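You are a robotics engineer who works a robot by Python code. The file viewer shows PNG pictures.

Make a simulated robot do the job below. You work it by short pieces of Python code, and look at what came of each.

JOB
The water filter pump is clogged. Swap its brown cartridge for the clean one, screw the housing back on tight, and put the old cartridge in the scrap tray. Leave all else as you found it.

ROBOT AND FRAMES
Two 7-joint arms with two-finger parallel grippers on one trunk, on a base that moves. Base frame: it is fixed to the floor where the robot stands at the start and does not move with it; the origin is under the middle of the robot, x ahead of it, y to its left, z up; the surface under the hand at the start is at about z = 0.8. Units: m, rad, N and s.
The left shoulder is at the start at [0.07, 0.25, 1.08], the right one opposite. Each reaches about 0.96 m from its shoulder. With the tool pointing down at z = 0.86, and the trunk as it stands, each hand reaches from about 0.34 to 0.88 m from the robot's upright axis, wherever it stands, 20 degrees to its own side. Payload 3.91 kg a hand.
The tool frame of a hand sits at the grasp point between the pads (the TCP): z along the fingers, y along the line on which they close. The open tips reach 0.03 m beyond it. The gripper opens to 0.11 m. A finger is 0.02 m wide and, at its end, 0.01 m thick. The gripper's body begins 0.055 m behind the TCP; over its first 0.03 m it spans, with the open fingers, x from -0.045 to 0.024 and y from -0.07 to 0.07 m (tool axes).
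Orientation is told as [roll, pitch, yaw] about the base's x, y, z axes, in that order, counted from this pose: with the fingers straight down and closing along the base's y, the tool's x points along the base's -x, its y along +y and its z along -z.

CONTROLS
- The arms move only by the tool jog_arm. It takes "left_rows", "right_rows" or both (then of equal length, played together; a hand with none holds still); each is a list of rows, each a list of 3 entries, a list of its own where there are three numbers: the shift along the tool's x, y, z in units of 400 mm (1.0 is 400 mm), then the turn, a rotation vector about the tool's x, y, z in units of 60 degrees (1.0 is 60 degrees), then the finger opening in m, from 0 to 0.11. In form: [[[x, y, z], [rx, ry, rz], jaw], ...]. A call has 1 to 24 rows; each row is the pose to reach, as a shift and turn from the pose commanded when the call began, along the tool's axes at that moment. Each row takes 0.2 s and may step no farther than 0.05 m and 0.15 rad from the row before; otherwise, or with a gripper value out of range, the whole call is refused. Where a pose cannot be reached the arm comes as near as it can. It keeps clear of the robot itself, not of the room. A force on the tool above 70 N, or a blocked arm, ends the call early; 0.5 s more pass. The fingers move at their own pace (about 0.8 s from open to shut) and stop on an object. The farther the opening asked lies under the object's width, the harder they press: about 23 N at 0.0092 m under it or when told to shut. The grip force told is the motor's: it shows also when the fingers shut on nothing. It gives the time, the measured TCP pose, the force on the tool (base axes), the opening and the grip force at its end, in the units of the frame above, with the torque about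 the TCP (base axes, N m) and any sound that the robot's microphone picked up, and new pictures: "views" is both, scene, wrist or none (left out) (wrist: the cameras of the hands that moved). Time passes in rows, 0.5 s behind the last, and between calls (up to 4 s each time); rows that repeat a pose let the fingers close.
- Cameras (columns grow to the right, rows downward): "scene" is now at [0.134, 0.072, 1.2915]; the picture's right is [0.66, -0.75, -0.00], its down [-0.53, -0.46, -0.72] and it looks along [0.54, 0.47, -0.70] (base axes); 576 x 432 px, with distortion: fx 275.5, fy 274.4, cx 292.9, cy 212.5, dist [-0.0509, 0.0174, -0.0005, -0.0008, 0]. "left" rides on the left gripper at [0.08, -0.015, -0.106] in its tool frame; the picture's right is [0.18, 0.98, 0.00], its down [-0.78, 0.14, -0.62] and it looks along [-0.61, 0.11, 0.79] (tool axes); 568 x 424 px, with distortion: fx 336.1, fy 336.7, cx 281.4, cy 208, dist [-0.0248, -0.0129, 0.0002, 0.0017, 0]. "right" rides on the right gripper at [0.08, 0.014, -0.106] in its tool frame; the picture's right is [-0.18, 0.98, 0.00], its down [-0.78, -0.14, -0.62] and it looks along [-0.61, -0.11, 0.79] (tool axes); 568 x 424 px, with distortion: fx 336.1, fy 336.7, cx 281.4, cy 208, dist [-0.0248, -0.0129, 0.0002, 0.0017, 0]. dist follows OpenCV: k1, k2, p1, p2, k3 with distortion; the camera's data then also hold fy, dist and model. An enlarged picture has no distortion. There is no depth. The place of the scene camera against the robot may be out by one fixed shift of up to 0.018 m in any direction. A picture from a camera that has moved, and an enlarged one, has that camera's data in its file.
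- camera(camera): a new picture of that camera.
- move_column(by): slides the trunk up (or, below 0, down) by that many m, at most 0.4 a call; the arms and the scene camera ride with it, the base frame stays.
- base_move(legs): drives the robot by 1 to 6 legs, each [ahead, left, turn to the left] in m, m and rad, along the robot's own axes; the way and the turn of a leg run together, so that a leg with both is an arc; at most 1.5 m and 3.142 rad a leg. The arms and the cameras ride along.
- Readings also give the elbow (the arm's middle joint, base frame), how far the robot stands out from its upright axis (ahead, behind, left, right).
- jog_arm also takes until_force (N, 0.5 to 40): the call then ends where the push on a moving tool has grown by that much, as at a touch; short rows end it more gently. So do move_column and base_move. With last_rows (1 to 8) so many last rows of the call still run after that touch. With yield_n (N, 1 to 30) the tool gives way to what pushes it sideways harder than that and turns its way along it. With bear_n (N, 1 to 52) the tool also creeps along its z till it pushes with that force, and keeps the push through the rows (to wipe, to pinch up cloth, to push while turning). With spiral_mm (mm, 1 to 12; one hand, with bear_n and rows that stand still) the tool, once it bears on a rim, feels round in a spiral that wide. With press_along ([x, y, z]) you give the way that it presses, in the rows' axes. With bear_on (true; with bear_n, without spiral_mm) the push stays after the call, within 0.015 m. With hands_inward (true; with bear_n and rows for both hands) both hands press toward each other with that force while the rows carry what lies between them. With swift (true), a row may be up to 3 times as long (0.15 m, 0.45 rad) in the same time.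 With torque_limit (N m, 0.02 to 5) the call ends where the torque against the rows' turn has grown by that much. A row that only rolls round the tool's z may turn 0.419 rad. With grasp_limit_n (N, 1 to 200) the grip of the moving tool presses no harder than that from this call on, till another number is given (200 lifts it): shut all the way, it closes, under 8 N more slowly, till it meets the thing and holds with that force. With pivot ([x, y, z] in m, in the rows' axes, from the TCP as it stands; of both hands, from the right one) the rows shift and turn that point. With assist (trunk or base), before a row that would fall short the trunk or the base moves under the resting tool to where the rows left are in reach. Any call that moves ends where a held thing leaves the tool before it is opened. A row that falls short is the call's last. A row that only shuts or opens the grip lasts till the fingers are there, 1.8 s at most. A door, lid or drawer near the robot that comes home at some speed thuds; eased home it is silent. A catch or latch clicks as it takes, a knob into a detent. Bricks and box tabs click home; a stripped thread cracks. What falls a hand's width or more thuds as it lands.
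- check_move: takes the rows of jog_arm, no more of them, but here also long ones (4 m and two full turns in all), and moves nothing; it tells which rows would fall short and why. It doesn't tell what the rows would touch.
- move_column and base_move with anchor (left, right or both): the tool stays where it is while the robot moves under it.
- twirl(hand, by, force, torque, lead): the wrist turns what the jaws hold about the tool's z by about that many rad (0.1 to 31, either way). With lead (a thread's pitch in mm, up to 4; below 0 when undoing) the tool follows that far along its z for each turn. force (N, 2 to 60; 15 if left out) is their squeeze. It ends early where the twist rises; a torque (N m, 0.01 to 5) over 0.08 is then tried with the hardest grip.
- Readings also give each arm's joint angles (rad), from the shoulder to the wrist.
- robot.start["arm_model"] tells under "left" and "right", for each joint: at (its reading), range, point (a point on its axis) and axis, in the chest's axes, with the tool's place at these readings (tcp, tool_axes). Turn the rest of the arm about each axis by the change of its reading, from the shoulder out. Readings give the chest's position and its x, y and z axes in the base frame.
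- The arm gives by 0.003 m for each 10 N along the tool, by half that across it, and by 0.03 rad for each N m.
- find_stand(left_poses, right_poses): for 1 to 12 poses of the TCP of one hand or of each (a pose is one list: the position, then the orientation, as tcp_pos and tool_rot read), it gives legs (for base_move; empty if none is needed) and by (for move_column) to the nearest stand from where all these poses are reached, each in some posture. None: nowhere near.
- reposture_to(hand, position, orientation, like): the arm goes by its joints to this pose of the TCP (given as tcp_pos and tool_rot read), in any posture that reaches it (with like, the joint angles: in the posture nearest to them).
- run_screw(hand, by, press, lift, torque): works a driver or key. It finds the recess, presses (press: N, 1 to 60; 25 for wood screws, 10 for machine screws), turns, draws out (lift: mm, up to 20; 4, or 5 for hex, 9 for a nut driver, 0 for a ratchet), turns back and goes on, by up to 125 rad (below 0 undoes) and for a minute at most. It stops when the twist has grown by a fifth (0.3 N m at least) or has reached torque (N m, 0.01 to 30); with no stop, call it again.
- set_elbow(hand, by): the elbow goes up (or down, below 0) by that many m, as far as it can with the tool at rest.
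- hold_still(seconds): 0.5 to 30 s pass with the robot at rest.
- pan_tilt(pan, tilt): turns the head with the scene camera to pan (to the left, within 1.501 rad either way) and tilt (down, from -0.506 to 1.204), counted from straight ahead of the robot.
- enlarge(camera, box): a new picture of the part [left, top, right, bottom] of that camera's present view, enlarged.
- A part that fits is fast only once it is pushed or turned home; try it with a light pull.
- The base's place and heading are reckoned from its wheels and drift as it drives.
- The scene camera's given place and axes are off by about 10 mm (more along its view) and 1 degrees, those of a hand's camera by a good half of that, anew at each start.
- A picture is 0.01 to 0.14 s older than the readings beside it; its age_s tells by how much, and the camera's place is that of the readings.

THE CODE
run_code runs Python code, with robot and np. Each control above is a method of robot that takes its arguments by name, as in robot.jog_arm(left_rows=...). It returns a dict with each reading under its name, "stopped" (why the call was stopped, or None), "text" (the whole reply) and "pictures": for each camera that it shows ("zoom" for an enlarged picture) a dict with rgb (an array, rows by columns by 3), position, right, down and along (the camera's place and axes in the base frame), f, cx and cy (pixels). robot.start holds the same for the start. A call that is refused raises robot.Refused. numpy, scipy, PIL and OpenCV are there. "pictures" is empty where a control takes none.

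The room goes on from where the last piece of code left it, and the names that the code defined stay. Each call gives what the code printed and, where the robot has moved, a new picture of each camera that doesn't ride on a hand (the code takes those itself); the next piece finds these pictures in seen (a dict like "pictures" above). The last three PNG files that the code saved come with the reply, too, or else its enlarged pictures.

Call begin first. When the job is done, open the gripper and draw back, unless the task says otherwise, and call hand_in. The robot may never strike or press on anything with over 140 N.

Request:
begin()

```text
The code runs in /workdir/runs/start0.
time_s: 0.0
left_tcp_pos: [0.3617, 0.4703, 1.0469]
left_tool_rot: [0.0, 0.003, 0.002]
left_contact_force: [-0.6, 0.1, -0.2]
left_torque: [0.0, 0.0, -0.03]
left_opening: 0.1099
left_gripper_force: 0.0
left_joint angles: [-0.476, 1.529, 0.997, 2.171, 1.848, -2.014, 0.635]
left_elbow: [0.0772, 0.6474, 1.0768]
right_tcp_pos: [0.4986, 0.0493, 1.0714]
right_tool_rot: [-0.001, 0.002, -0.001]
right_contact_force: [0.9, 0.9, 0.8]
right_torque: [0.01, 0.0, -0.01]
right_opening: 0.1099
right_gripper_force: 0.0
right_joint angles: [1.682, 0.166, -1.213, 1.658, -1.422, 1.93, -1.602]
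right_elbow: [0.4637, -0.2955, 1.1294]
trunk travel left (down, up): [-0.515, 0.425]
robot x, y, heading: [-0.0045, 0.0011, 0.002]
stands out: [0.548, 0.29, 0.725, 0.365]
chest position: [0.0029, 0.0024, 1.0801]
chest axes: [[1.0, 0.0, -0.0031], [0.0, 1.0, -0.0019], [0.0031, 0.0019, 1.0]]
head pan, tilt: [0.716, 0.766]
at 0 s; pictures: scene
```

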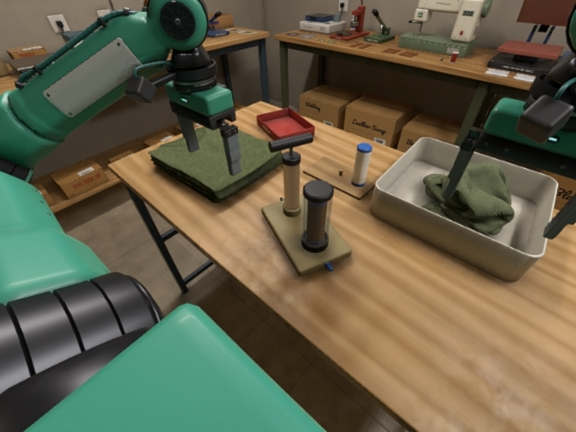

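```python
from PIL import Image
import json
print(robot.start.keys())
print({k:v for k,v in robot.start['pictures']['scene'].items() if k!='rgb'})
print(robot.start['arm_model'])
def save(p,name,scale=1):
    im=Image.fromarray(np.asarray(p['rgb']).astype(np.uint8))
    if scale!=1: im=im.resize((int(im.width*scale),int(im.height*scale)),Image.LANCZOS)
    im.save(name)
r=robot.enlarge(camera='scene',box=[230,110,410,290])
z1=r['pictures']['zoom'];save(z1,'z1.png')
print(r['text'])
r=robot.camera(camera='left');save(r['pictures']['left'],'l.png')
r=robot.camera(camera='right');save(r['pictures']['right'],'r.png')
```

```text
dict_keys(['stopped', 'text', 'time_s', 'left_tcp_pos', 'left_tool_rot', 'left_contact_force', 'left_torque', 'left_opening', 'left_gripper_force', 'left_joint angles', 'left_elbow', 'right_tcp_pos', 'right_tool_rot', 'right_contact_force', 'right_torque', 'right_opening', 'right_gripper_force', 'right_joint angles', 'right_elbow', 'trunk travel left (down, up)', 'robot x, y, heading', 'stands out', 'chest position', 'chest axes', 'head pan, tilt', 'pictures', 'arm_model'])
{'position': array([0.134 , 0.072 , 1.2915]), 'right': array([ 6.559e-01, -7.549e-01, -6.000e-04]), 'down': array([-0.5255, -0.4561, -0.7182]), 'along': array([ 0.5419,  0.4714, -0.6958]), 'f': 275.5, 'cx': 292.9, 'cy': 212.5, 'fy': 274.4, 'dist': array([-0.0509,  0.0174, -0.0005, -0.0008,  0.    ]), 'model': 'radial', 'age_s': 0.036}
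{'left': {'at': [-0.47717, 1.52943, 0.99693, 2.17136, 1.84778, -2.01498, 0.6346], 'range': [[-1.15192, 2.96706], [-0.40143, 2.56563], [-2.56563, 2.56563], [0.03491, 2.51327], [-2.86234, 2.86234], [-2.00713, 2.00713], [-3.00197, 3.00197]], 'point': [[0.0667, 0.1724, 0.0009], [0.0667, 0.248, 0.001], [0.0644, 0.3679, -0.0032], [0.0764, 0.6483, -0.003], [0.1718, 0.6016, 0.0531], [0.3542, 0.4666, 0.1616], [0.3545, 0.4668, 0.1066]], 'axis': [[0.0, -1.0, -0.0019], [0.8897, 0.0009, -0.4566], [0.0189, -0.9992, 0.0349], [0.4995, -0.0208, -0.8661], [-0.7252, 0.5367, -0.4312], [-0.5923, -0.8057, -0.0066], [-0.0052, -0.0043, 1.0]], 'slides': [False, False, False, False, False, False, False], 'tcp': [0.3552, 0.4674, -0.0284], 'tool_axes': [[-1.0, -0.0006, -0.0052], [-0.0006, 1.0, 0.0043], [0.0052, 0.0043, -1.0]]}, 'right': {'at': [1.68197, 0.16546, -1.2137, 1.65789, -1.42192, 1.93121, -1.60239], 'range': [[-1.15192, 2.96706], [-0.40143, 2.56563], [-2.56563, 2.56563], [0.03491, 2.51327], [-2.86234, 2.86234], [-2.00713, 2.00713], [-3.00197, 3.00197]], 'point': [[0.0667, -0.1764, 0.0002], [0.0667, -0.252, 0.0001], [0.1843, -0.2718, 0.0135], [0.4609, -0.2995, 0.0522], [0.4839, -0.1906, 0.0972], [0.4909, 0.0444, 0.1866], [0.4912, 0.0446, 0.1316]], 'axis': [[0.0, -1.0, -0.0019], [0.114, 0.0019, -0.9935], [0.9799, -0.1649, 0.1121], [-0.164, -0.3466, 0.9236], [0.0278, 0.9343, 0.3555], [-0.9995, 0.0316, -0.0051], [0.0052, 0.003, -1.0]], 'slides': [False, False, False, False, False, False, False], 'tcp': [0.4919, 0.045, -0.0034], 'tool_axes': [[-1.0, 0.0001, -0.0052], [0.0001, 1.0, 0.003], [0.0052, 0.003, -1.0]]}}
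2.37 times; it has an f, cx and cy of its own
at 0 s; pictures: z1.png, l.png, r.png
```

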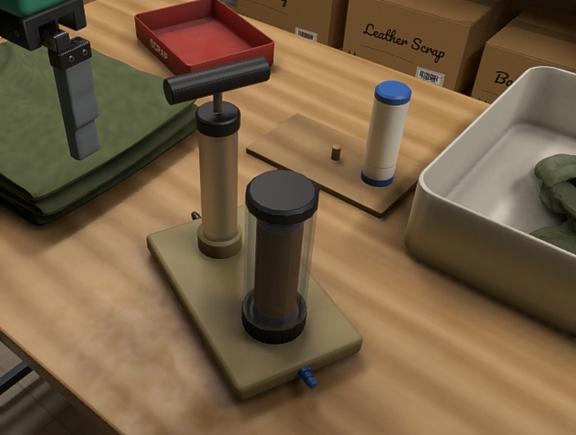

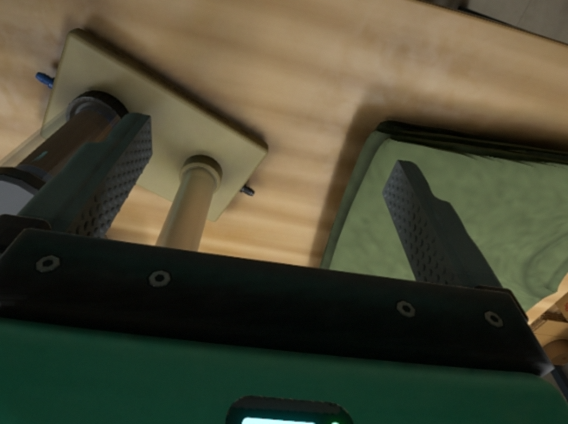

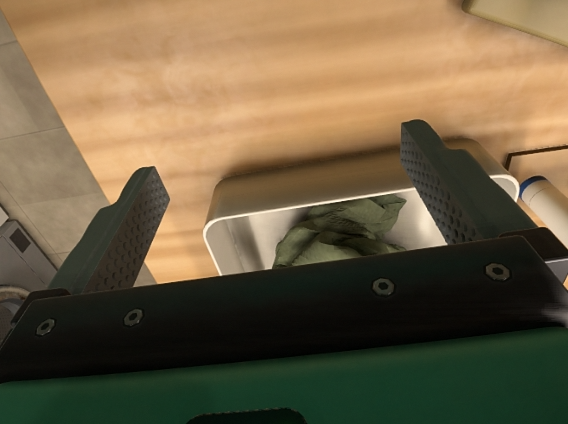

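```python
import cv2
from scipy.spatial.transform import Rotation as Rot
def ray(p,u,v):
    f=p['f'];fy=p.get('fy',f)
    if p.get('dist') is not None:
        K=np.array([[f,0,p['cx']],[0,fy,p['cy']],[0,0,1.]])
        x,y=cv2.undistortPoints(np.array([[[u,v]]],float),K,np.array(p['dist'],float))[0,0]
    else:
        x=(u-p['cx'])/f;y=(v-p['cy'])/fy
    d=x*np.array(p['right'])+y*np.array(p['down'])+np.array(p['along'])
    return np.array(p['position'],float),d/np.linalg.norm(d)
def onz(p,u,v,z):
    o,d=ray(p,u,v);return o+d*(z-o[2])/d[2]
def proj(p,P):
    P=np.atleast_2d(np.array(P,float))-np.array(p['position'])
    c=np.stack([P@np.array(p['right']),P@np.array(p['down']),P@np.array(p['along'])],1)
    f=p['f'];fy=p.get('fy',f)
    K=np.array([[f,0,p['cx']],[0,fy,p['cy']],[0,0,1.]])
    d=np.array(p['dist'],float) if p.get('dist') is not None else np.zeros(5)
    return cv2.projectPoints(c,np.zeros(3),np.zeros(3),K,d)[0][:,0]
def tri(obs):
    A=np.zeros((3,3));b=np.zeros(3)
    for p,u,v in obs:
        o,d=ray(p,u,v);M=np.eye(3)-np.outer(d,d);A+=M;b+=M@o
    X=np.linalg.solve(A,b)
    return X,[np.round(proj(p,X)[0]-[u,v],1) for p,u,v in obs]
np.set_printoptions(precision=4,suppress=True)
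r=robot.enlarge(camera='scene',box=[270,175,370,275]);z2=r['pictures']['zoom'];save(z2,'z2.png',1.6)
r=robot.enlarge(camera='scene',box=[300,130,390,205]);z3=r['pictures']['zoom'];save(z3,'z3.png',1.6)
r=robot.enlarge(camera='scene',box=[245,95,325,155]);z4=r['pictures']['zoom'];save(z4,'z4.png',1.6)
print({k:v for k,v in z1.items() if k!='rgb'}, z1['rgb'].shape, z2['rgb'].shape)
for n,(u,v) in dict(basefl=(240,396),baser=(362,346),housing_base=(275,330),pump_base=(219,245),cleanbase=(377,180),peg=(336,158),tray=(205,50)).items():
    print(n,onz(z1,u,v,0.8))
```

```text
{'position': array([0.134 , 0.072 , 1.2915]), 'right': array([ 0.6559, -0.7549, -0.0006]), 'down': array([-0.5255, -0.4561, -0.7182]), 'along': array([ 0.5419,  0.4714, -0.6958]), 'f': 653.8, 'cx': 221.9, 'cy': 247.7, 'age_s': 0.036} (435, 576, 3) (435, 576, 3)
basefl [0.3863 0.2706 0.8   ]
baser [0.5029 0.2194 0.8   ]
housing_base [0.4647 0.2925 0.8   ]
pump_base [0.5179 0.4101 0.8   ]
cleanbase [0.7286 0.3405 0.8   ]
peg [0.7334 0.4029 0.8   ]
tray [0.8363 0.7178 0.8   ]
at 0 s; pictures: z2.png, z3.png, z4.png
```

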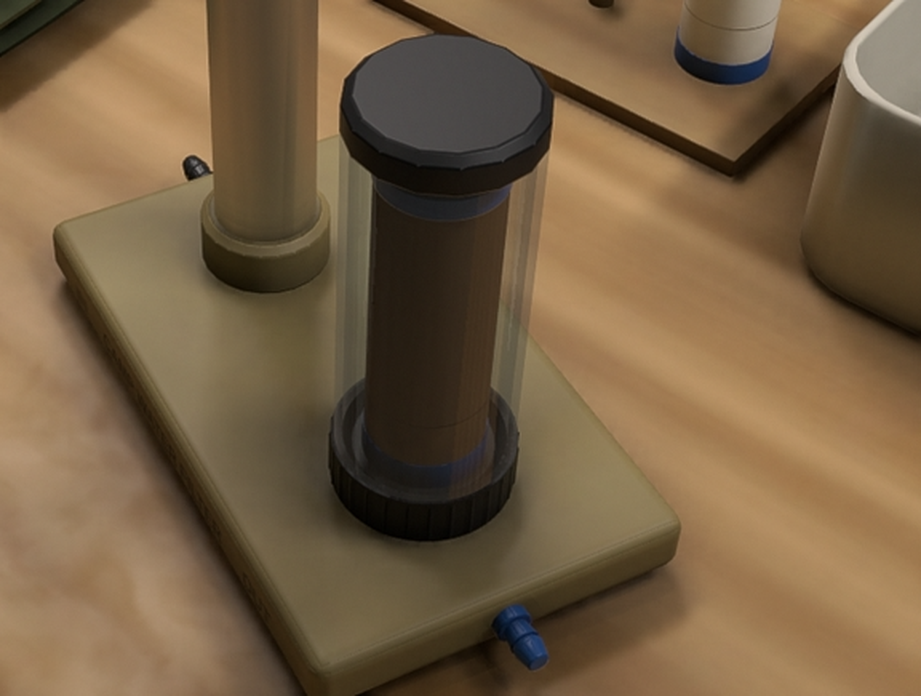

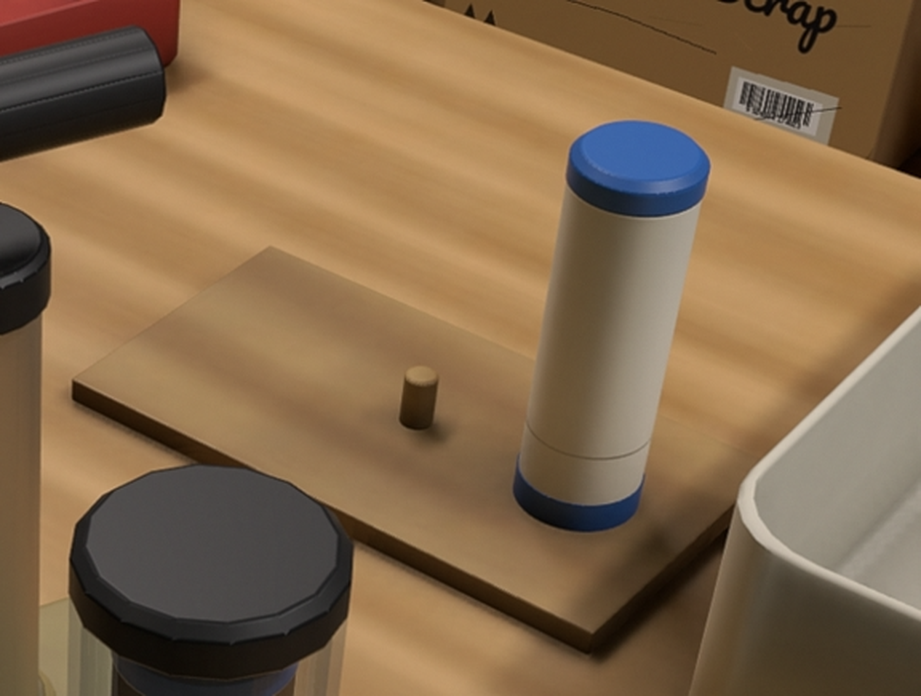

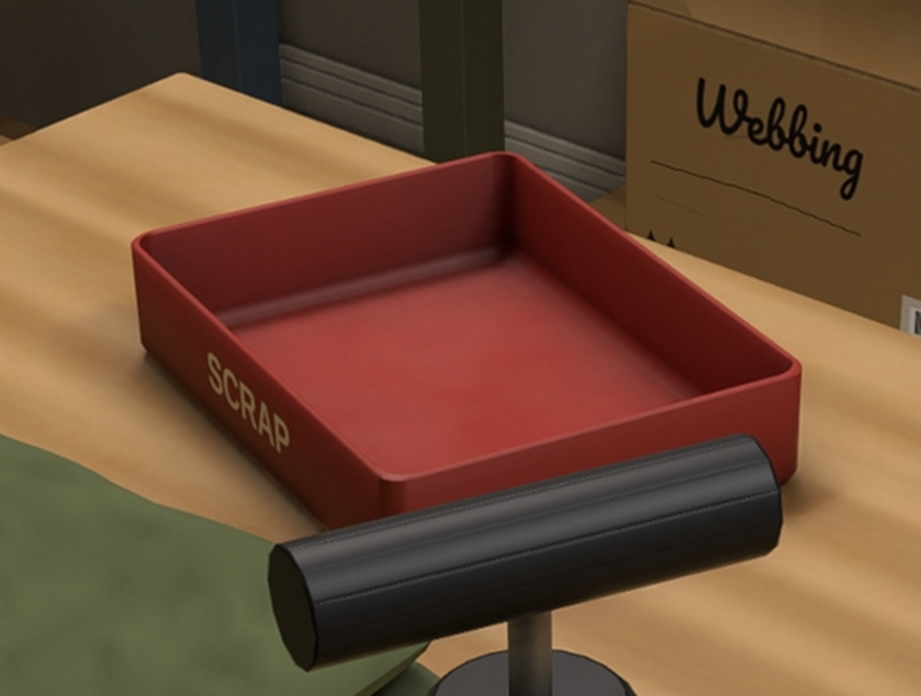

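```python
def vert(p,u,v,xy):
    o,d=ray(p,u,v)
    t=((np.array(xy)-o[:2])@d[:2])/(d[:2]@d[:2]);return o+t*d
s=1.6
for zt in (0.815,0.82,0.825):
    print(zt,'plate corners',[onz(z2,u/s,v/s,zt) for u,v in [(57,228),(680,522),(320,672)]])
hb=onz(z2,424/s,478/s,0.82);print('housing',hb, 'top',vert(z2,447/s,97/s,hb[:2]))
pb=onz(z2,265/s,252/s,0.82);print('pump',pb,'handle',vert(z1,217,80,pb[:2]),'barrel top',vert(z1,218,112,pb[:2]))
print('handle ends',onz(z1,170,92,1.04),onz(z1,266,69,1.04))
cb=onz(z3,577/s,494/s,0.806);print('clean',cb,vert(z3,639/s,155/s,cb[:2]))
pg=onz(z3,417/s,420/s,0.806);print('peg',pg,vert(z3,421/s,376/s,pg[:2]))
print('board',[onz(z3,u/s,v/s,0.806) for u,v in [(72,381),(270,246),(592,635)]])
print('tray',[onz(z4,u/s,v/s,0.835) for u,v in [(135,238),(510,152),(802,366),(392,482)]])
S0=robot.start['pictures']['scene']
print('table',[onz(S0,u,v,0.8) for u,v in [(110,165),(263,101),(417,431)]])
print('tub',[onz(S0,u,v,0.88) for u,v in [(376,183),(422,138),(558,180),(540,258)]])
print('cloth',[onz(S0,u,v,0.83) for u,v in [(150,152),(215,190),(283,155)]])
```

```text
0.815 plate corners [array([0.4663, 0.4658, 0.815 ]), array([0.5   , 0.2198, 0.815 ]), array([0.3828, 0.2699, 0.815 ])]
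0.82 plate corners [array([0.4628, 0.4617, 0.82  ]), array([0.4961, 0.2182, 0.82  ]), array([0.3802, 0.2678, 0.82  ])]
0.825 plate corners [array([0.4593, 0.4575, 0.825 ]), array([0.4923, 0.2167, 0.825 ]), array([0.3776, 0.2657, 0.825 ])]
housing [0.4577 0.2894 0.82  ] top [0.4563 0.2916 0.976 ]
pump [0.5029 0.3963 0.82  ] handle [0.5019 0.3974 1.0113] barrel top [0.5024 0.3969 0.9802]
handle ends [0.4288 0.3787 1.04  ] [0.5014 0.3465 1.04  ]
clean [0.7258 0.3401 0.806 ] [0.7249 0.3421 0.9247]
peg [0.7254 0.3994 0.806 ] [0.725  0.4001 0.8231]
board [array([0.6691, 0.4971, 0.806 ]), array([0.7772, 0.496 , 0.806 ]), array([0.6709, 0.3016, 0.806 ])]
tray [array([0.8002, 0.8338, 0.835 ]), array([0.9323, 0.7849, 0.835 ]), array([0.8733, 0.6115, 0.835 ]), array([0.7368, 0.6581, 0.835 ])]
table [array([0.2988, 0.9902, 0.8   ]), array([0.9729, 0.9784, 0.8   ]), array([ 0.2923, -0.026 ,  0.8   ])]
tub [array([0.6648, 0.2661, 0.88  ]), array([0.9585, 0.2684, 0.88  ]), array([ 0.9865, -0.081 ,  0.88  ]), array([ 0.6663, -0.0826,  0.88  ])]
cloth [array([0.4053, 0.9087, 0.83  ]), array([0.4233, 0.5963, 0.83  ]), array([0.6663, 0.5753, 0.83  ])]
at 0 s; pictures: none, as the robot has not moved
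```

```python
r=robot.pan_tilt(pan=1.45,tilt=1.0);save(r['pictures']['scene'],'a.png',1.5)
r=robot.pan_tilt(pan=0.0,tilt=1.15);save(r['pictures']['scene'],'b.png',1.5)
r=robot.pan_tilt(pan=0.716,tilt=0.766)
print(r['text'])
```

```text
time_s: 4.9
left_tcp_pos: [0.3614, 0.4701, 1.0467]
left_tool_rot: [0.0, 0.003, 0.002]
left_contact_force: [0.4, -0.2, -0.4]
left_torque: [0.0, -0.02, 0.0]
left_opening: 0.1099
left_gripper_force: 0.0
left_joint angles: [-0.476, 1.529, 0.997, 2.171, 1.848, -2.016, 0.635]
left_elbow: [0.0772, 0.6474, 1.0768]
right_tcp_pos: [0.4986, 0.0495, 1.0714]
right_tool_rot: [-0.003, 0.002, -0.001]
right_contact_force: [0.1, -0.6, 0.0]
right_torque: [0.04, 0.01, 0.02]
right_opening: 0.1099
right_gripper_force: 0.1
right_joint angles: [1.682, 0.164, -1.215, 1.656, -1.421, 1.932, -1.602]
right_elbow: [0.4637, -0.2955, 1.1294]
trunk travel left (down, up): [-0.515, 0.425]
robot x, y, heading: [-0.0045, 0.0011, 0.002]
stands out: [0.548, 0.29, 0.725, 0.364]
chest position: [0.0029, 0.0024, 1.0801]
chest axes: [[1.0, 0.0, -0.0031], [0.0, 1.0, -0.0019], [0.0031, 0.0019, 1.0]]
head pan, tilt: [0.714, 0.768]
at 5 s; pictures: scene, a.png, b.png
```

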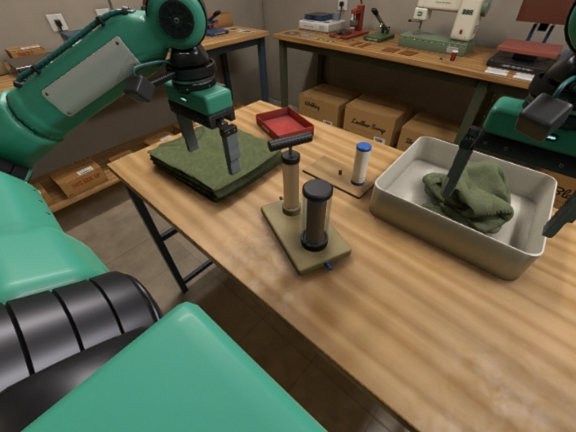

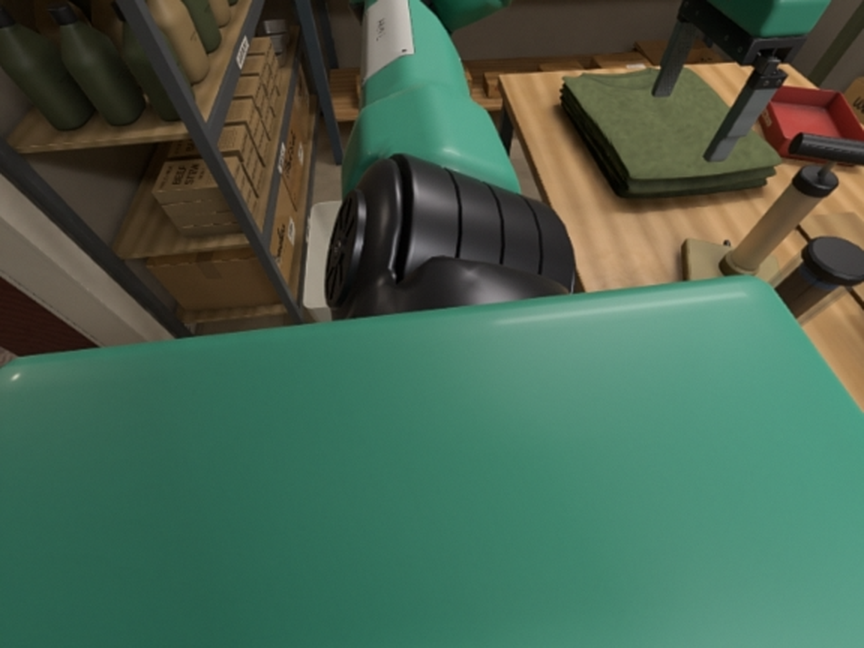

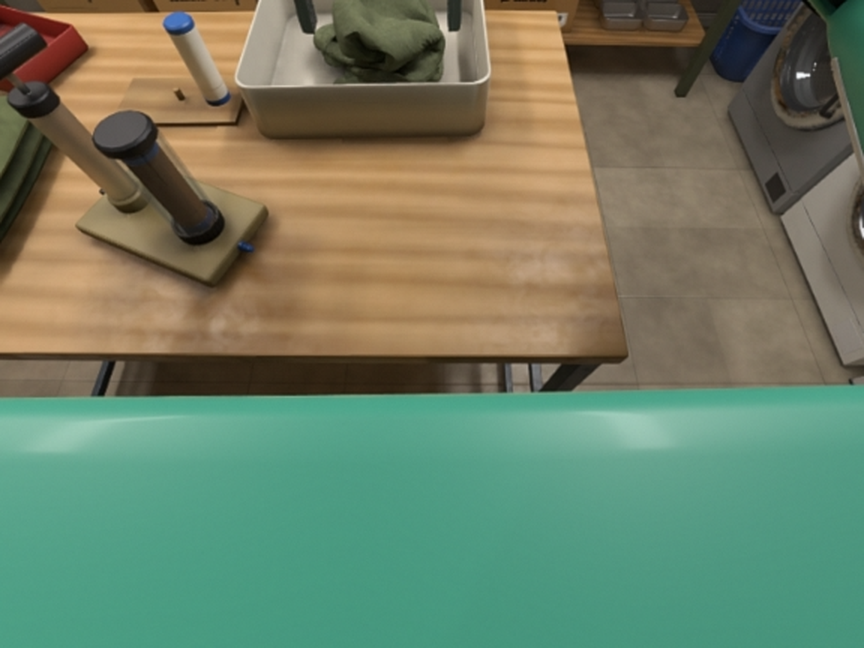

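```python
R0=np.diag([-1.,1,-1])
def Rm(rpy): return Rot.from_euler('xyz',rpy).as_matrix()@R0
def rpy(R): return Rot.from_matrix(R@R0.T).as_euler('xyz')
last={}
def upd(r):
    for k,v in r.items():
        if k not in('pictures','text'): last[k]=v
    return r
def pose(h): return np.array(last[h+'_tcp_pos'],float),Rm(last[h+'_tool_rot'])
def brief(r,hs=('left','right')):
    print('t',r.get('time_s'),'stopped:',r.get('stopped'))
    for h in hs:
        if h+'_tcp_pos' in r:
            print(' ',h,r[h+'_tcp_pos'],r[h+'_tool_rot'],'F',r[h+'_contact_force'],'T',r[h+'_torque'],'open',r[h+'_opening'],r[h+'_gripper_force'],'q',r[h+'_joint angles'])
r=upd(robot.move_column(by=0.17));brief(r)
r=upd(robot.base_move(legs=[[0,0.25,0]]));print(r['text'])
r=upd(robot.pan_tilt(pan=0.2,tilt=0.85));S1=r['pictures']['scene'];save(S1,'a.png',1.5)
```

```text
t 7.7 stopped: None
  left [0.3613, 0.4718, 1.2158] [0.0, 0.003, 0.002] F [0.6, -0.2, 0.0] T [-0.01, 0.04, 0.0] open 0.1099 0.0 q [-0.468, 1.527, 0.988, 2.173, 1.848, -2.016, 0.635]
  right [0.4993, 0.0494, 1.241] [-0.003, 0.003, -0.001] F [-0.1, 1.0, -0.4] T [-0.01, -0.01, 0.02] open 0.1099 0.1 q [1.677, 0.164, -1.213, 1.66, -1.424, 1.934, -1.6]
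time_s: 10.2
left_tcp_pos: [0.3628, 0.7197, 1.2175]
left_tool_rot: [0.0, 0.003, 0.004]
left_contact_force: [-0.5, 0.1, -0.6]
left_torque: [-0.01, 0.02, 0.05]
left_opening: 0.1099
left_gripper_force: 0.1
left_joint angles: [-0.468, 1.531, 0.988, 2.173, 1.85, -2.014, 0.637]
left_elbow: [0.0806, 0.9, 1.2455]
right_tcp_pos: [0.4985, 0.2962, 1.2408]
right_tool_rot: [-0.003, 0.002, 0.0]
right_contact_force: [-0.4, -0.4, -0.2]
right_torque: [0.01, 0.01, 0.02]
right_opening: 0.1099
right_gripper_force: 0.1
right_joint angles: [1.679, 0.166, -1.211, 1.658, -1.422, 1.934, -1.602]
right_elbow: [0.466, -0.0487, 1.2995]
trunk travel left (down, up): [-0.685, 0.255]
robot x, y, heading: [0.0039, 0.2465, 0.001]
stands out: [0.549, 0.29, 0.725, 0.365]
chest position: [0.0051, 0.2497, 1.2504]
chest axes: [[1.0, 0.001, -0.0031], [-0.0011, 1.0, -0.0014], [0.0031, 0.0014, 1.0]]
head pan, tilt: [0.714, 0.768]
at 12 s; pictures: scene, a.png
```

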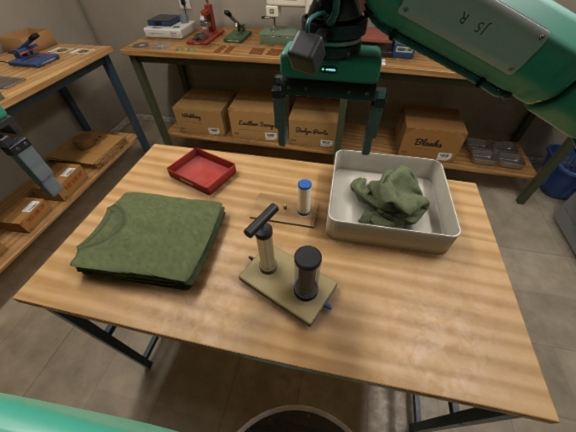

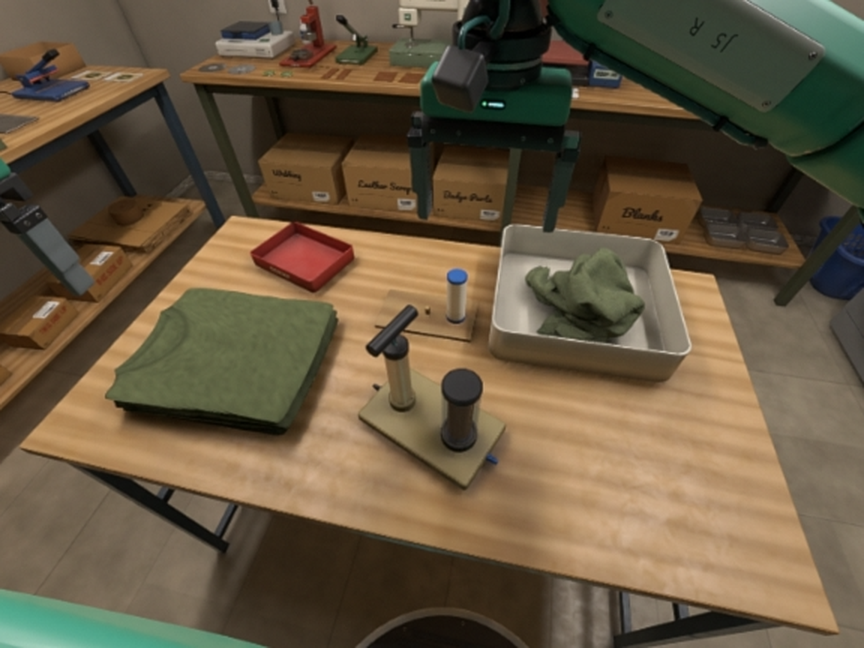

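```python
cmd={}
def sync(h): cmd[h]=pose(h)
sync('left');sync('right')
jaw={'left':0.11,'right':0.11}
def mkrows(h,P,R,j=None,step=0.04,astep=0.13,n=None):
    p0,Ra=cmd[h]
    d=Ra.T@(np.array(P)-p0);rv=Rot.from_matrix(Ra.T@R).as_rotvec()
    if n is None: n=int(max(1,np.ceil(np.linalg.norm(d)/step),np.ceil(np.linalg.norm(rv)/astep)))
    j=jaw[h] if j is None else j
    return [[(d*(i/n)/0.4).tolist(),(rv*(i/n)/(np.pi/3)).tolist(),float(j)] for i in range(1,n+1)]
def go(h,P=None,R=None,j=None,step=0.04,astep=0.13,hold=0,resync=True,quiet=False,**kw):
    if resync: sync(h)
    P=cmd[h][0] if P is None else np.array(P,float)
    R=cmd[h][1] if R is None else R
    if j is not None: jaw[h]=j
    while True:
        rows=mkrows(h,P,R,None,step,astep)
        done=len(rows)+hold<=24
        rows=rows[:24] if len(rows)>24 else rows
        if done: rows=rows+[rows[-1]]*hold
        r=upd(robot.jog_arm(**{h+'_rows':rows},**kw))
        p0,Ra=cmd[h]
        cmd[h]=(p0+Ra@np.array(rows[-1][0])*0.4,Ra@Rot.from_rotvec(np.array(rows[-1][1])*np.pi/3).as_matrix())
        if r['stopped']: sync(h);break
        if done: break
    if not quiet:
        brief(r,(h,))
        extra=[l for l in r['text'].split('\n') if not any(l.startswith(k) for k in('time_s','left_','right_','trunk travel','robot x','stands out','chest','head pan'))]
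        if extra: print('  >>',extra)
    return r
def chk(h,P,R):
    sync(h)
    r=robot.check_move(**{h+'_rows':mkrows(h,P,R,n=8)});print(r['text'])
def cam(h,name=None,scale=1.5):
    p=robot.camera(camera=h)['pictures'][h]
    if name: save(p,name,scale)
    return p
def zoom(c,box,name=None,scale=1.5):
    p=robot.enlarge(camera=c,box=[int(b) for b in box])['pictures']['zoom']
    if name: save(p,name,scale)
    return p
r=go('right',[0.457,0.29,1.09],Rm([0,0,0]))
A=cam('right','a.png')
r=go('right',[0.457,0.29,1.09],Rm([0,0,1.0]))
B=cam('right','b.png')
```

```text
t 13.4 stopped: None
  right [0.4564, 0.2897, 1.0915] [-0.003, 0.002, 0.0] F [-0.1, 0.8, -0.9] T [0.0, 0.02, -0.01] open 0.1099 0.1 q [1.623, 0.255, -1.532, 1.904, -1.506, 1.604, -1.491]
  >> ["right joints allow a turn about the tool's z of: [4.538, -1.396]"]
t 15.4 stopped: None
  right [0.4575, 0.2899, 1.0904] [0.002, -0.001, 1.005] F [0.8, 0.3, 0.5] T [-0.02, 0.02, 0.0] open 0.1099 0.0 q [1.616, 0.255, -1.52, 1.899, -1.511, 1.611, -2.498]
  >> ["right joints allow a turn about the tool's z of: [6.283, -0.349]"]
at 15 s; pictures: scene, a.png, b.png
```

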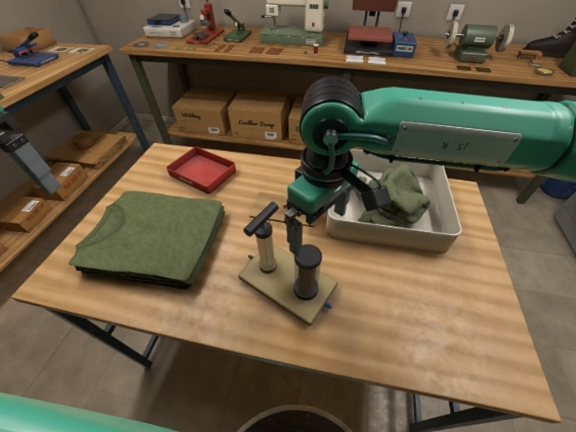

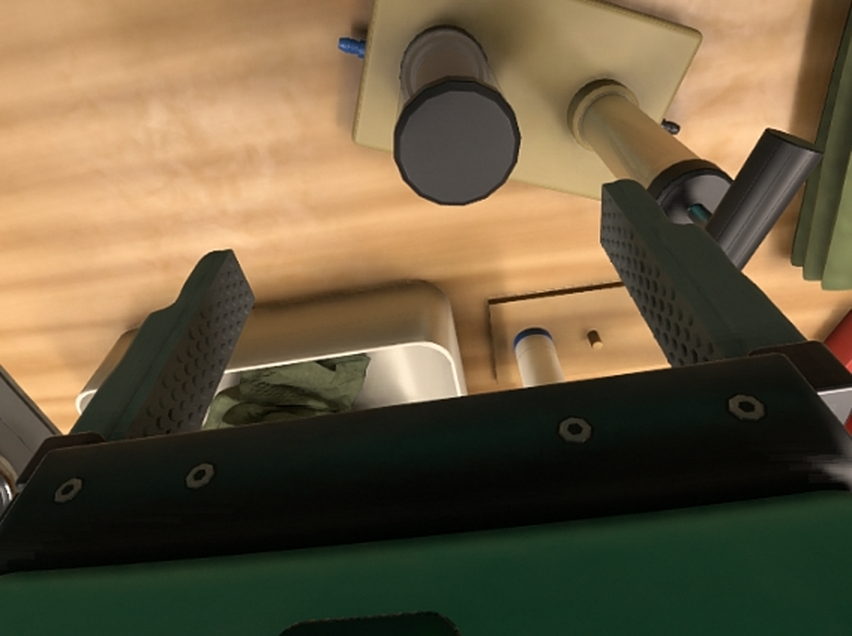

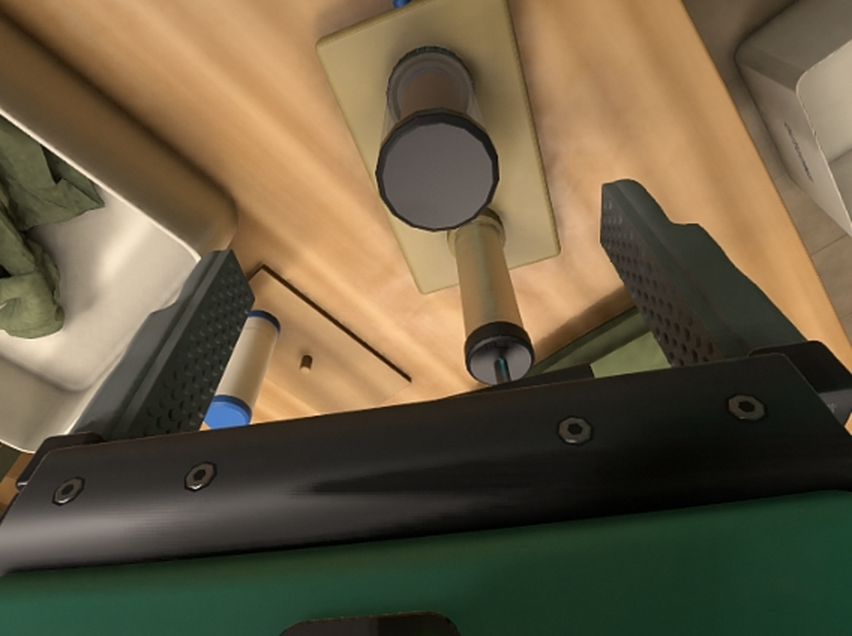

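```python
views=[]
def snap(h='right'):
    p=cam(h);p['tool']=pose(h);return p
B['tool']=pose('right');views.append(B)
for yaw in (0,-1,-2,-3):
    r=go('right',[0.457,0.29,1.09],Rm([0,0,yaw]),hold=2)
    views.append(snap())
im=np.concatenate([np.concatenate([v['rgb'] for v in views[1:3]],1),np.concatenate([v['rgb'] for v in views[3:5]],1)],0)
Image.fromarray(im).save('a.png')
```

```text
t 17.5 stopped: None
  right [0.4565, 0.2903, 1.0899] [0.0, -0.006, -0.004] F [-0.1, 0.3, -0.1] T [0.0, -0.02, -0.03] open 0.1099 0.1 q [1.628, 0.253, -1.534, 1.906, -1.51, 1.6, -1.482]
  >> ["right joints allow a turn about the tool's z of: [4.538, -1.396]"]
t 19.6 stopped: None
  right [0.4574, 0.2902, 1.0896] [-0.005, 0.0, -1.003] F [0.0, -1.6, -0.3] T [0.01, -0.01, 0.02] open 0.1099 0.1 q [1.655, 0.253, -1.559, 1.897, -1.48, 1.578, -0.494]
  >> ["right joints allow a turn about the tool's z of: [3.491, -2.443]"]
t 21.7 stopped: None
  right [0.4579, 0.2891, 1.0895] [0.005, 0.004, -2.001] F [-1.2, 0.3, 1.0] T [-0.01, -0.02, -0.01] open 0.1099 0.2 q [1.681, 0.257, -1.588, 1.904, -1.477, 1.543, 0.508]
  >> ["right joints allow a turn about the tool's z of: [2.443, -3.491]"]
t 23.8 stopped: None
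  right [0.4569, 0.2903, 1.0915] [-0.001, -0.008, -2.999] F [-0.3, 0.5, 0.2] T [0.01, 0.0, -0.01] open 0.1099 0.0 q [1.714, 0.251, -1.62, 1.897, -1.438, 1.511, 1.496]
  >> ["right joints allow a turn about the tool's z of: [1.571, -4.363]"]
at 24 s; pictures: scene, a.png
```

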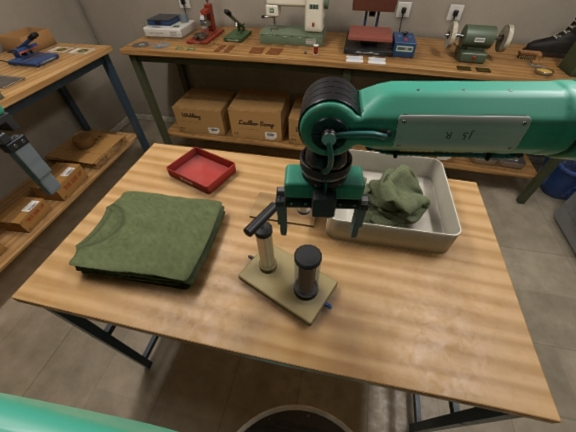

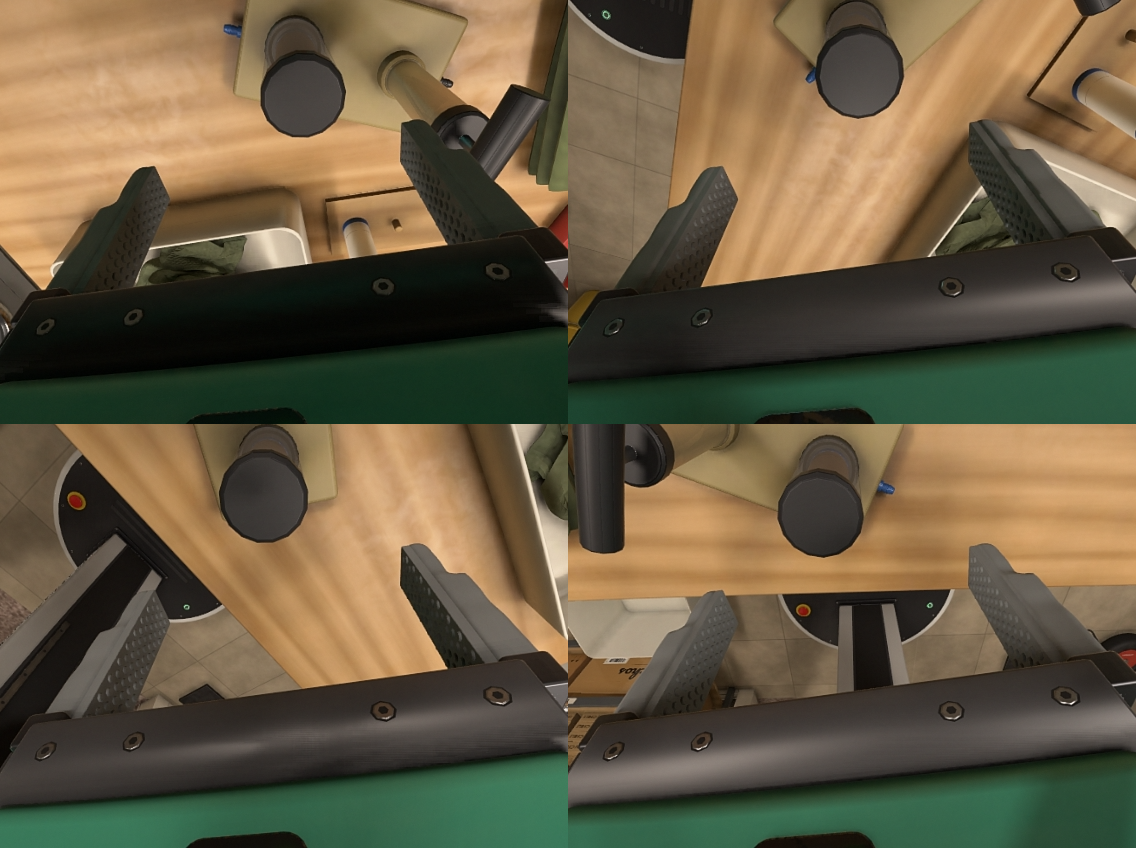

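```python
from scipy.ndimage import map_coordinates, gaussian_filter
from scipy.optimize import least_squares
cs=[(292,115),(302,98),(292,76),(264,77),(252,91)]
tiles=[]
for v,(u0,v0) in zip(views,cs):
    c=Image.fromarray(v['rgb']).crop((u0-60,v0-75,u0+60,v0+55)).resize((480,520),Image.BICUBIC)
    a=np.asarray(c).astype(float);a=255*(a/255)**0.6
    tiles.append(a.astype(np.uint8))
tiles.append(np.zeros_like(tiles[0]))
Image.fromarray(np.concatenate([np.concatenate(tiles[:3],1),np.concatenate(tiles[3:],1)],0)).save('a.png')
print(tri([(v,u,w) for v,(u,w) in zip(views,cs)]))
for v in views:
    P,R=v['tool'];print(R.T@(v['position']-P),R.T@v['along'],R.T@v['right'])
```

```text
(array([0.4596, 0.3065, 0.9711]), [array([ 2.9, -0.1]), array([ 5.1, -1.2]), array([ 2.9, -0.3]), array([3.3, 0. ]), array([6.8, 2.3])])
[ 0.0788  0.014  -0.1058] [-0.6066 -0.1088  0.7875] [-0.178   0.984  -0.0013]
[ 0.0792  0.0137 -0.1055] [-0.6039 -0.1114  0.7892] [-0.1809  0.9835  0.0004]
[ 0.0792  0.0144 -0.1046] [-0.6068 -0.1093  0.7873] [-0.1767  0.9842  0.0005]
[ 0.0804  0.0147 -0.1057] [-0.606  -0.1095  0.7879] [-0.178   0.984  -0.0002]
[ 0.0799  0.0135 -0.1048] [-0.6056 -0.1098  0.7881] [-0.1779  0.9841  0.0004]
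at 24 s; pictures: a.png
```

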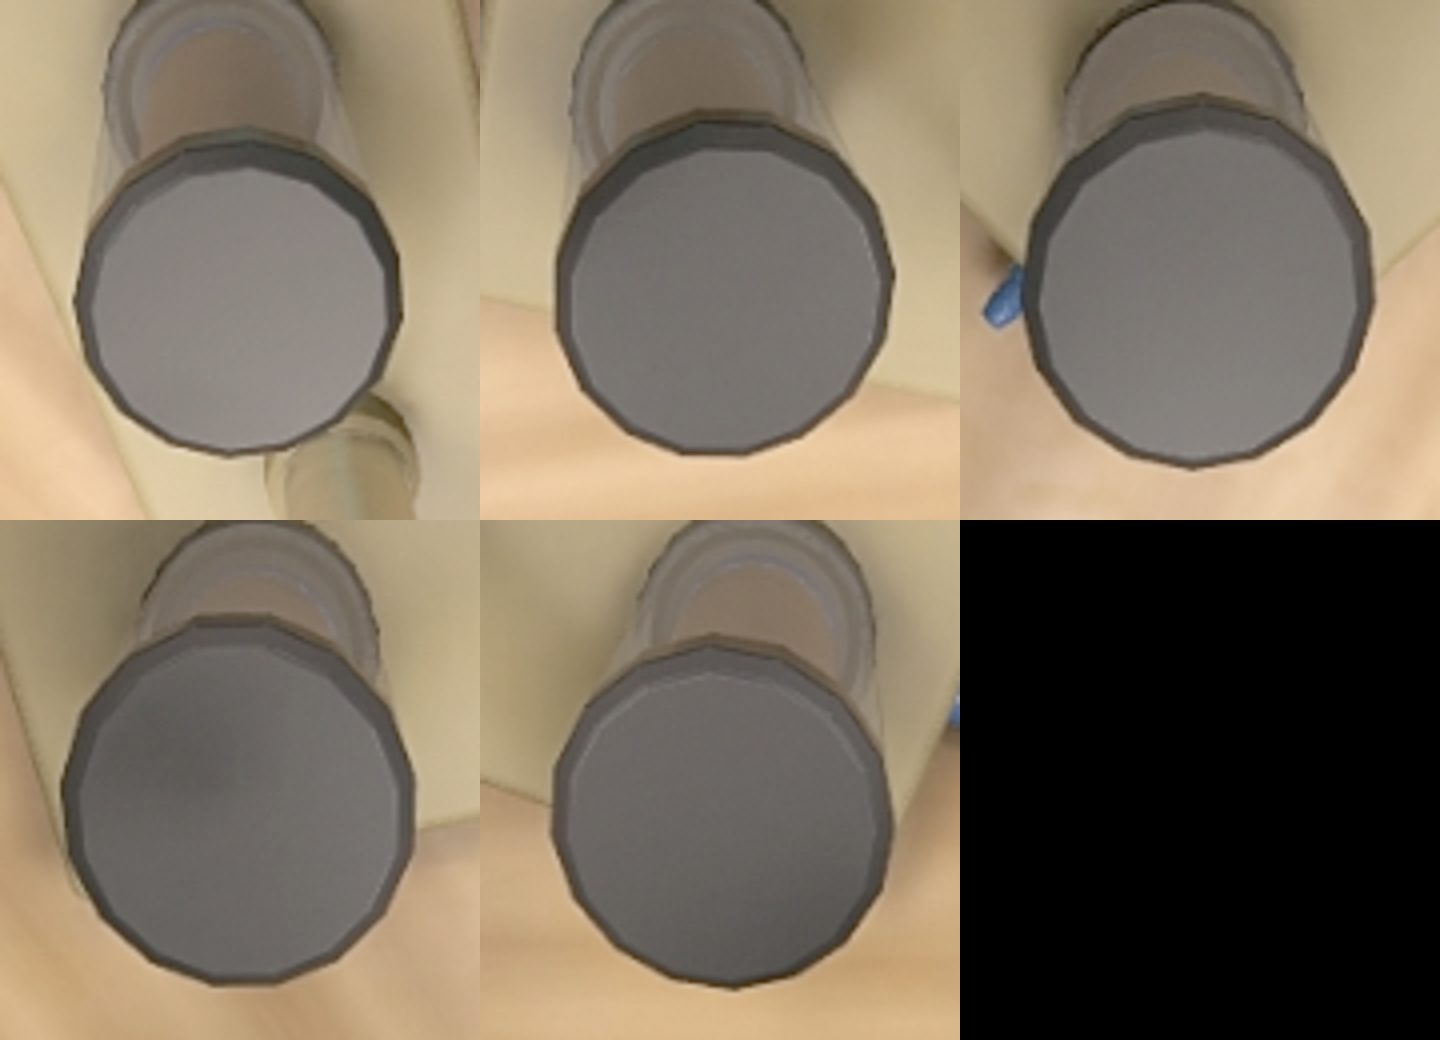

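```python
for P,o in [([0.4596,0.3065,1.04],[0,0,-3.0]),([0.4596,0.3065,1.06],[0,0,-2.2]),([0.4596,0.3065,1.06],[0,0,-1.0]),([0.4596,0.3065,1.04],[0,0,0.3]),([0.42,0.27,1.07],[0,0,0.3]),([0.46,0.28,1.08],[0,0.3,0.0]),([0.46,0.25,1.07],[0.3,0.0,0.0])]:
    if o[2]==-3.0: 
        P=[0.4596,0.3065,1.06]
    if P[2]<1.05: P[2]=1.06
    r=go('right',P,Rm(o),hold=2,quiet=True)
    print(r['stopped'],r['right_tcp_pos'],r['right_tool_rot'])
    views.append(snap())
def sheet(ims,nc,name):
    ims=list(ims)
    while len(ims)%nc: ims.append(np.zeros_like(ims[0]))
    Image.fromarray(np.concatenate([np.concatenate(ims[i:i+nc],1) for i in range(0,len(ims),nc)],0)).save(name)
sheet([v['rgb'][:300] for v in views[5:]],3,'a.png')
```

```text
None [0.4595, 0.3071, 1.0583] [0.0, 0.007, -2.999]
None [0.4597, 0.3057, 1.0608] [-0.008, -0.002, -2.201]
None [0.4594, 0.3063, 1.0591] [-0.002, -0.005, -1.0]
None [0.4596, 0.3081, 1.0602] [0.005, -0.004, 0.301]
None [0.4195, 0.2697, 1.0705] [-0.004, 0.002, 0.299]
None [0.4599, 0.2789, 1.0806] [0.006, 0.302, 0.003]
None [0.4599, 0.2508, 1.0703] [0.295, -0.007, 0.001]
at 37 s; pictures: scene, a.png
```

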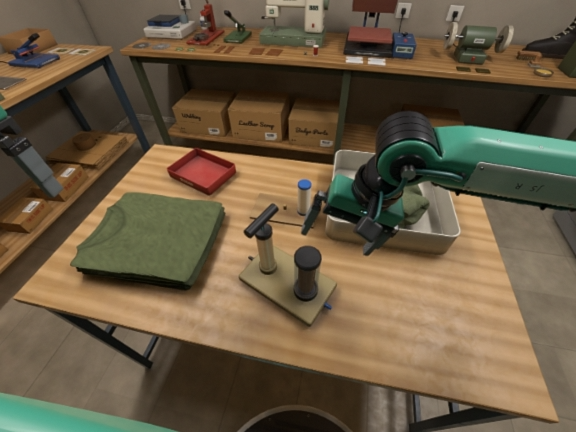

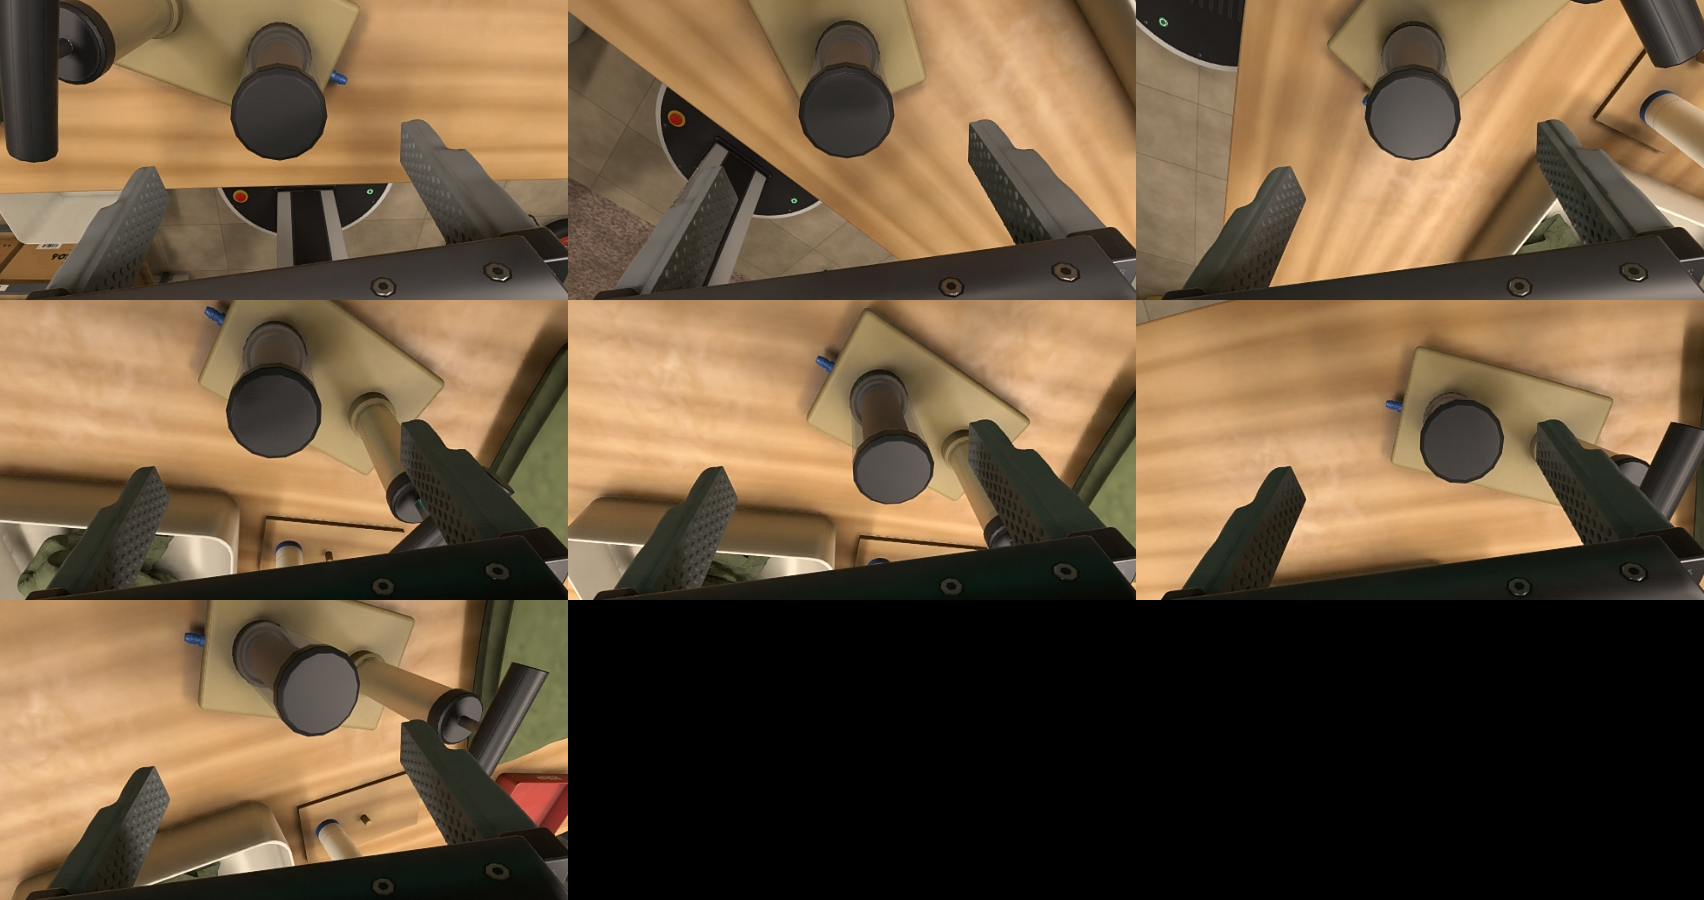

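```python
def corr(p,m):
    C=np.stack([p['right'],p['down'],p['along']],1)
    C2=C@Rot.from_rotvec(m[3:6]).as_matrix()
    q=dict(p);q['position']=np.array(p['position'])+C@m[:3]
    q['right'],q['down'],q['along']=C2[:,0],C2[:,1],C2[:,2]
    return q
def circ(c,r,a): return np.stack([c[0]+r*np.cos(a),c[1]+r*np.sin(a),np.full(len(a),c[2])],1)
def edges(p,c,r,span=1.65,w=8,n=40,chan=None,sign=1,toward=False):
    g=np.asarray(p['rgb']).astype(float)
    g=g.mean(2) if chan is None else chan(g)
    g=gaussian_filter(g,0.6)
    a0=np.arctan2(c[1]-p['position'][1],c[0]-p['position'][0])+(np.pi if toward else 0)
    a=a0+np.linspace(-span,span,n)
    uv=proj(p,circ(c,r,a));nn=proj(p,circ(c,r*1.02,a))-uv;nn/=np.linalg.norm(nn,axis=1)[:,None]
    t=np.arange(-w,w+0.01,0.1);out=[]
    for q,d in zip(uv,nn):
        s=q+t[:,None]*d
        if s.min()<1 or s[:,0].max()>g.shape[1]-2 or s[:,1].max()>g.shape[0]-2: continue
        val=map_coordinates(g,[s[:,1],s[:,0]],order=3,mode='nearest')
        gr=sign*np.gradient(val);i=np.argmax(gr)
        if 2<i<len(t)-3 and gr[i]>0.8: out.append(s[i])
    return np.array(out)
def rays(p,uv):
    f=p['f'];fy=p.get('fy',f)
    K=np.array([[f,0,p['cx']],[0,fy,p['cy']],[0,0,1.]])
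    xy=cv2.undistortPoints(np.array(uv,float)[:,None],K,np.array(p['dist'],float) if p.get('dist') is not None else np.zeros(5))[:,0]
    return xy[:,:1]*np.array(p['right'])+xy[:,1:]*np.array(p['down'])+np.array(p['along'])
def onzs(p,uv,z):
    d=rays(p,uv);o=np.array(p['position']);return o+d*((z-o[2])/d[:,2])[:,None]
x=np.array([0.4596,0.3065,0.969,0.0285,0.0025,0,0,0,0,0])
for w in (9,4):
    E=[edges(corr(v,x[4:]),x[:3],x[3],w=w) for v in views]
    def res(x):
        o=[]
        for v,e in zip(views,E):
            P=onzs(corr(v,x[4:]),e,x[2]);o.append((np.linalg.norm(P[:,:2]-x[:2],axis=1)-x[3])/0.0005/4)
        return np.concatenate(o+[x[4:7]/0.004,x[7:]/0.009])
    sol=least_squares(res,x,loss='soft_l1',f_scale=0.4,x_scale=0.001);x=sol.x;print(x,[len(e) for e in E])
print(np.sqrt(np.diag(np.linalg.inv(sol.jac.T@sol.jac))))
mR=x[4:].copy();H=x[:3].copy();rH=x[3]
def fitc(p,e,z,c0,r0):
    P=onzs(p,e,z)
    s=least_squares(lambda y:(np.linalg.norm(P[:,:2]-y[:2],axis=1)-y[2])*1000,[c0[0],c0[1],r0],loss='soft_l1',f_scale=0.3,x_scale=0.001);return s.x
for v,e in zip(views,E): print(fitc(corr(v,mR),e,H[2],H,rH))
```

```text
[ 0.46    0.307   0.9714  0.0286  0.0028  0.0019  0.0015  0.0104 -0.0014
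  0.009 ] [39, 40, 40, 40, 40, 40, 40, 40, 40, 40, 40, 38]
[ 0.46    0.307   0.9714  0.0286  0.0027  0.002   0.0014  0.0103 -0.0009
  0.0088] [38, 40, 40, 40, 40, 40, 40, 40, 40, 40, 40, 39]
[0.0002 0.0002 0.0013 0.0003 0.0018 0.0025 0.0019 0.0099 0.0074 0.0075]
[0.4602 0.3079 0.0287]
[0.4601 0.3063 0.0286]
[0.4601 0.3068 0.0285]
[0.4607 0.3068 0.0287]
[0.4602 0.3076 0.0286]
[0.4599 0.3063 0.0287]
[0.4598 0.3074 0.0287]
[0.4598 0.3068 0.0286]
[0.4594 0.3066 0.0287]
[0.4598 0.307  0.0286]
[0.4599 0.3078 0.0286]
[0.4602 0.3068 0.0287]
at 37 s; pictures: none, as the robot has not moved
```

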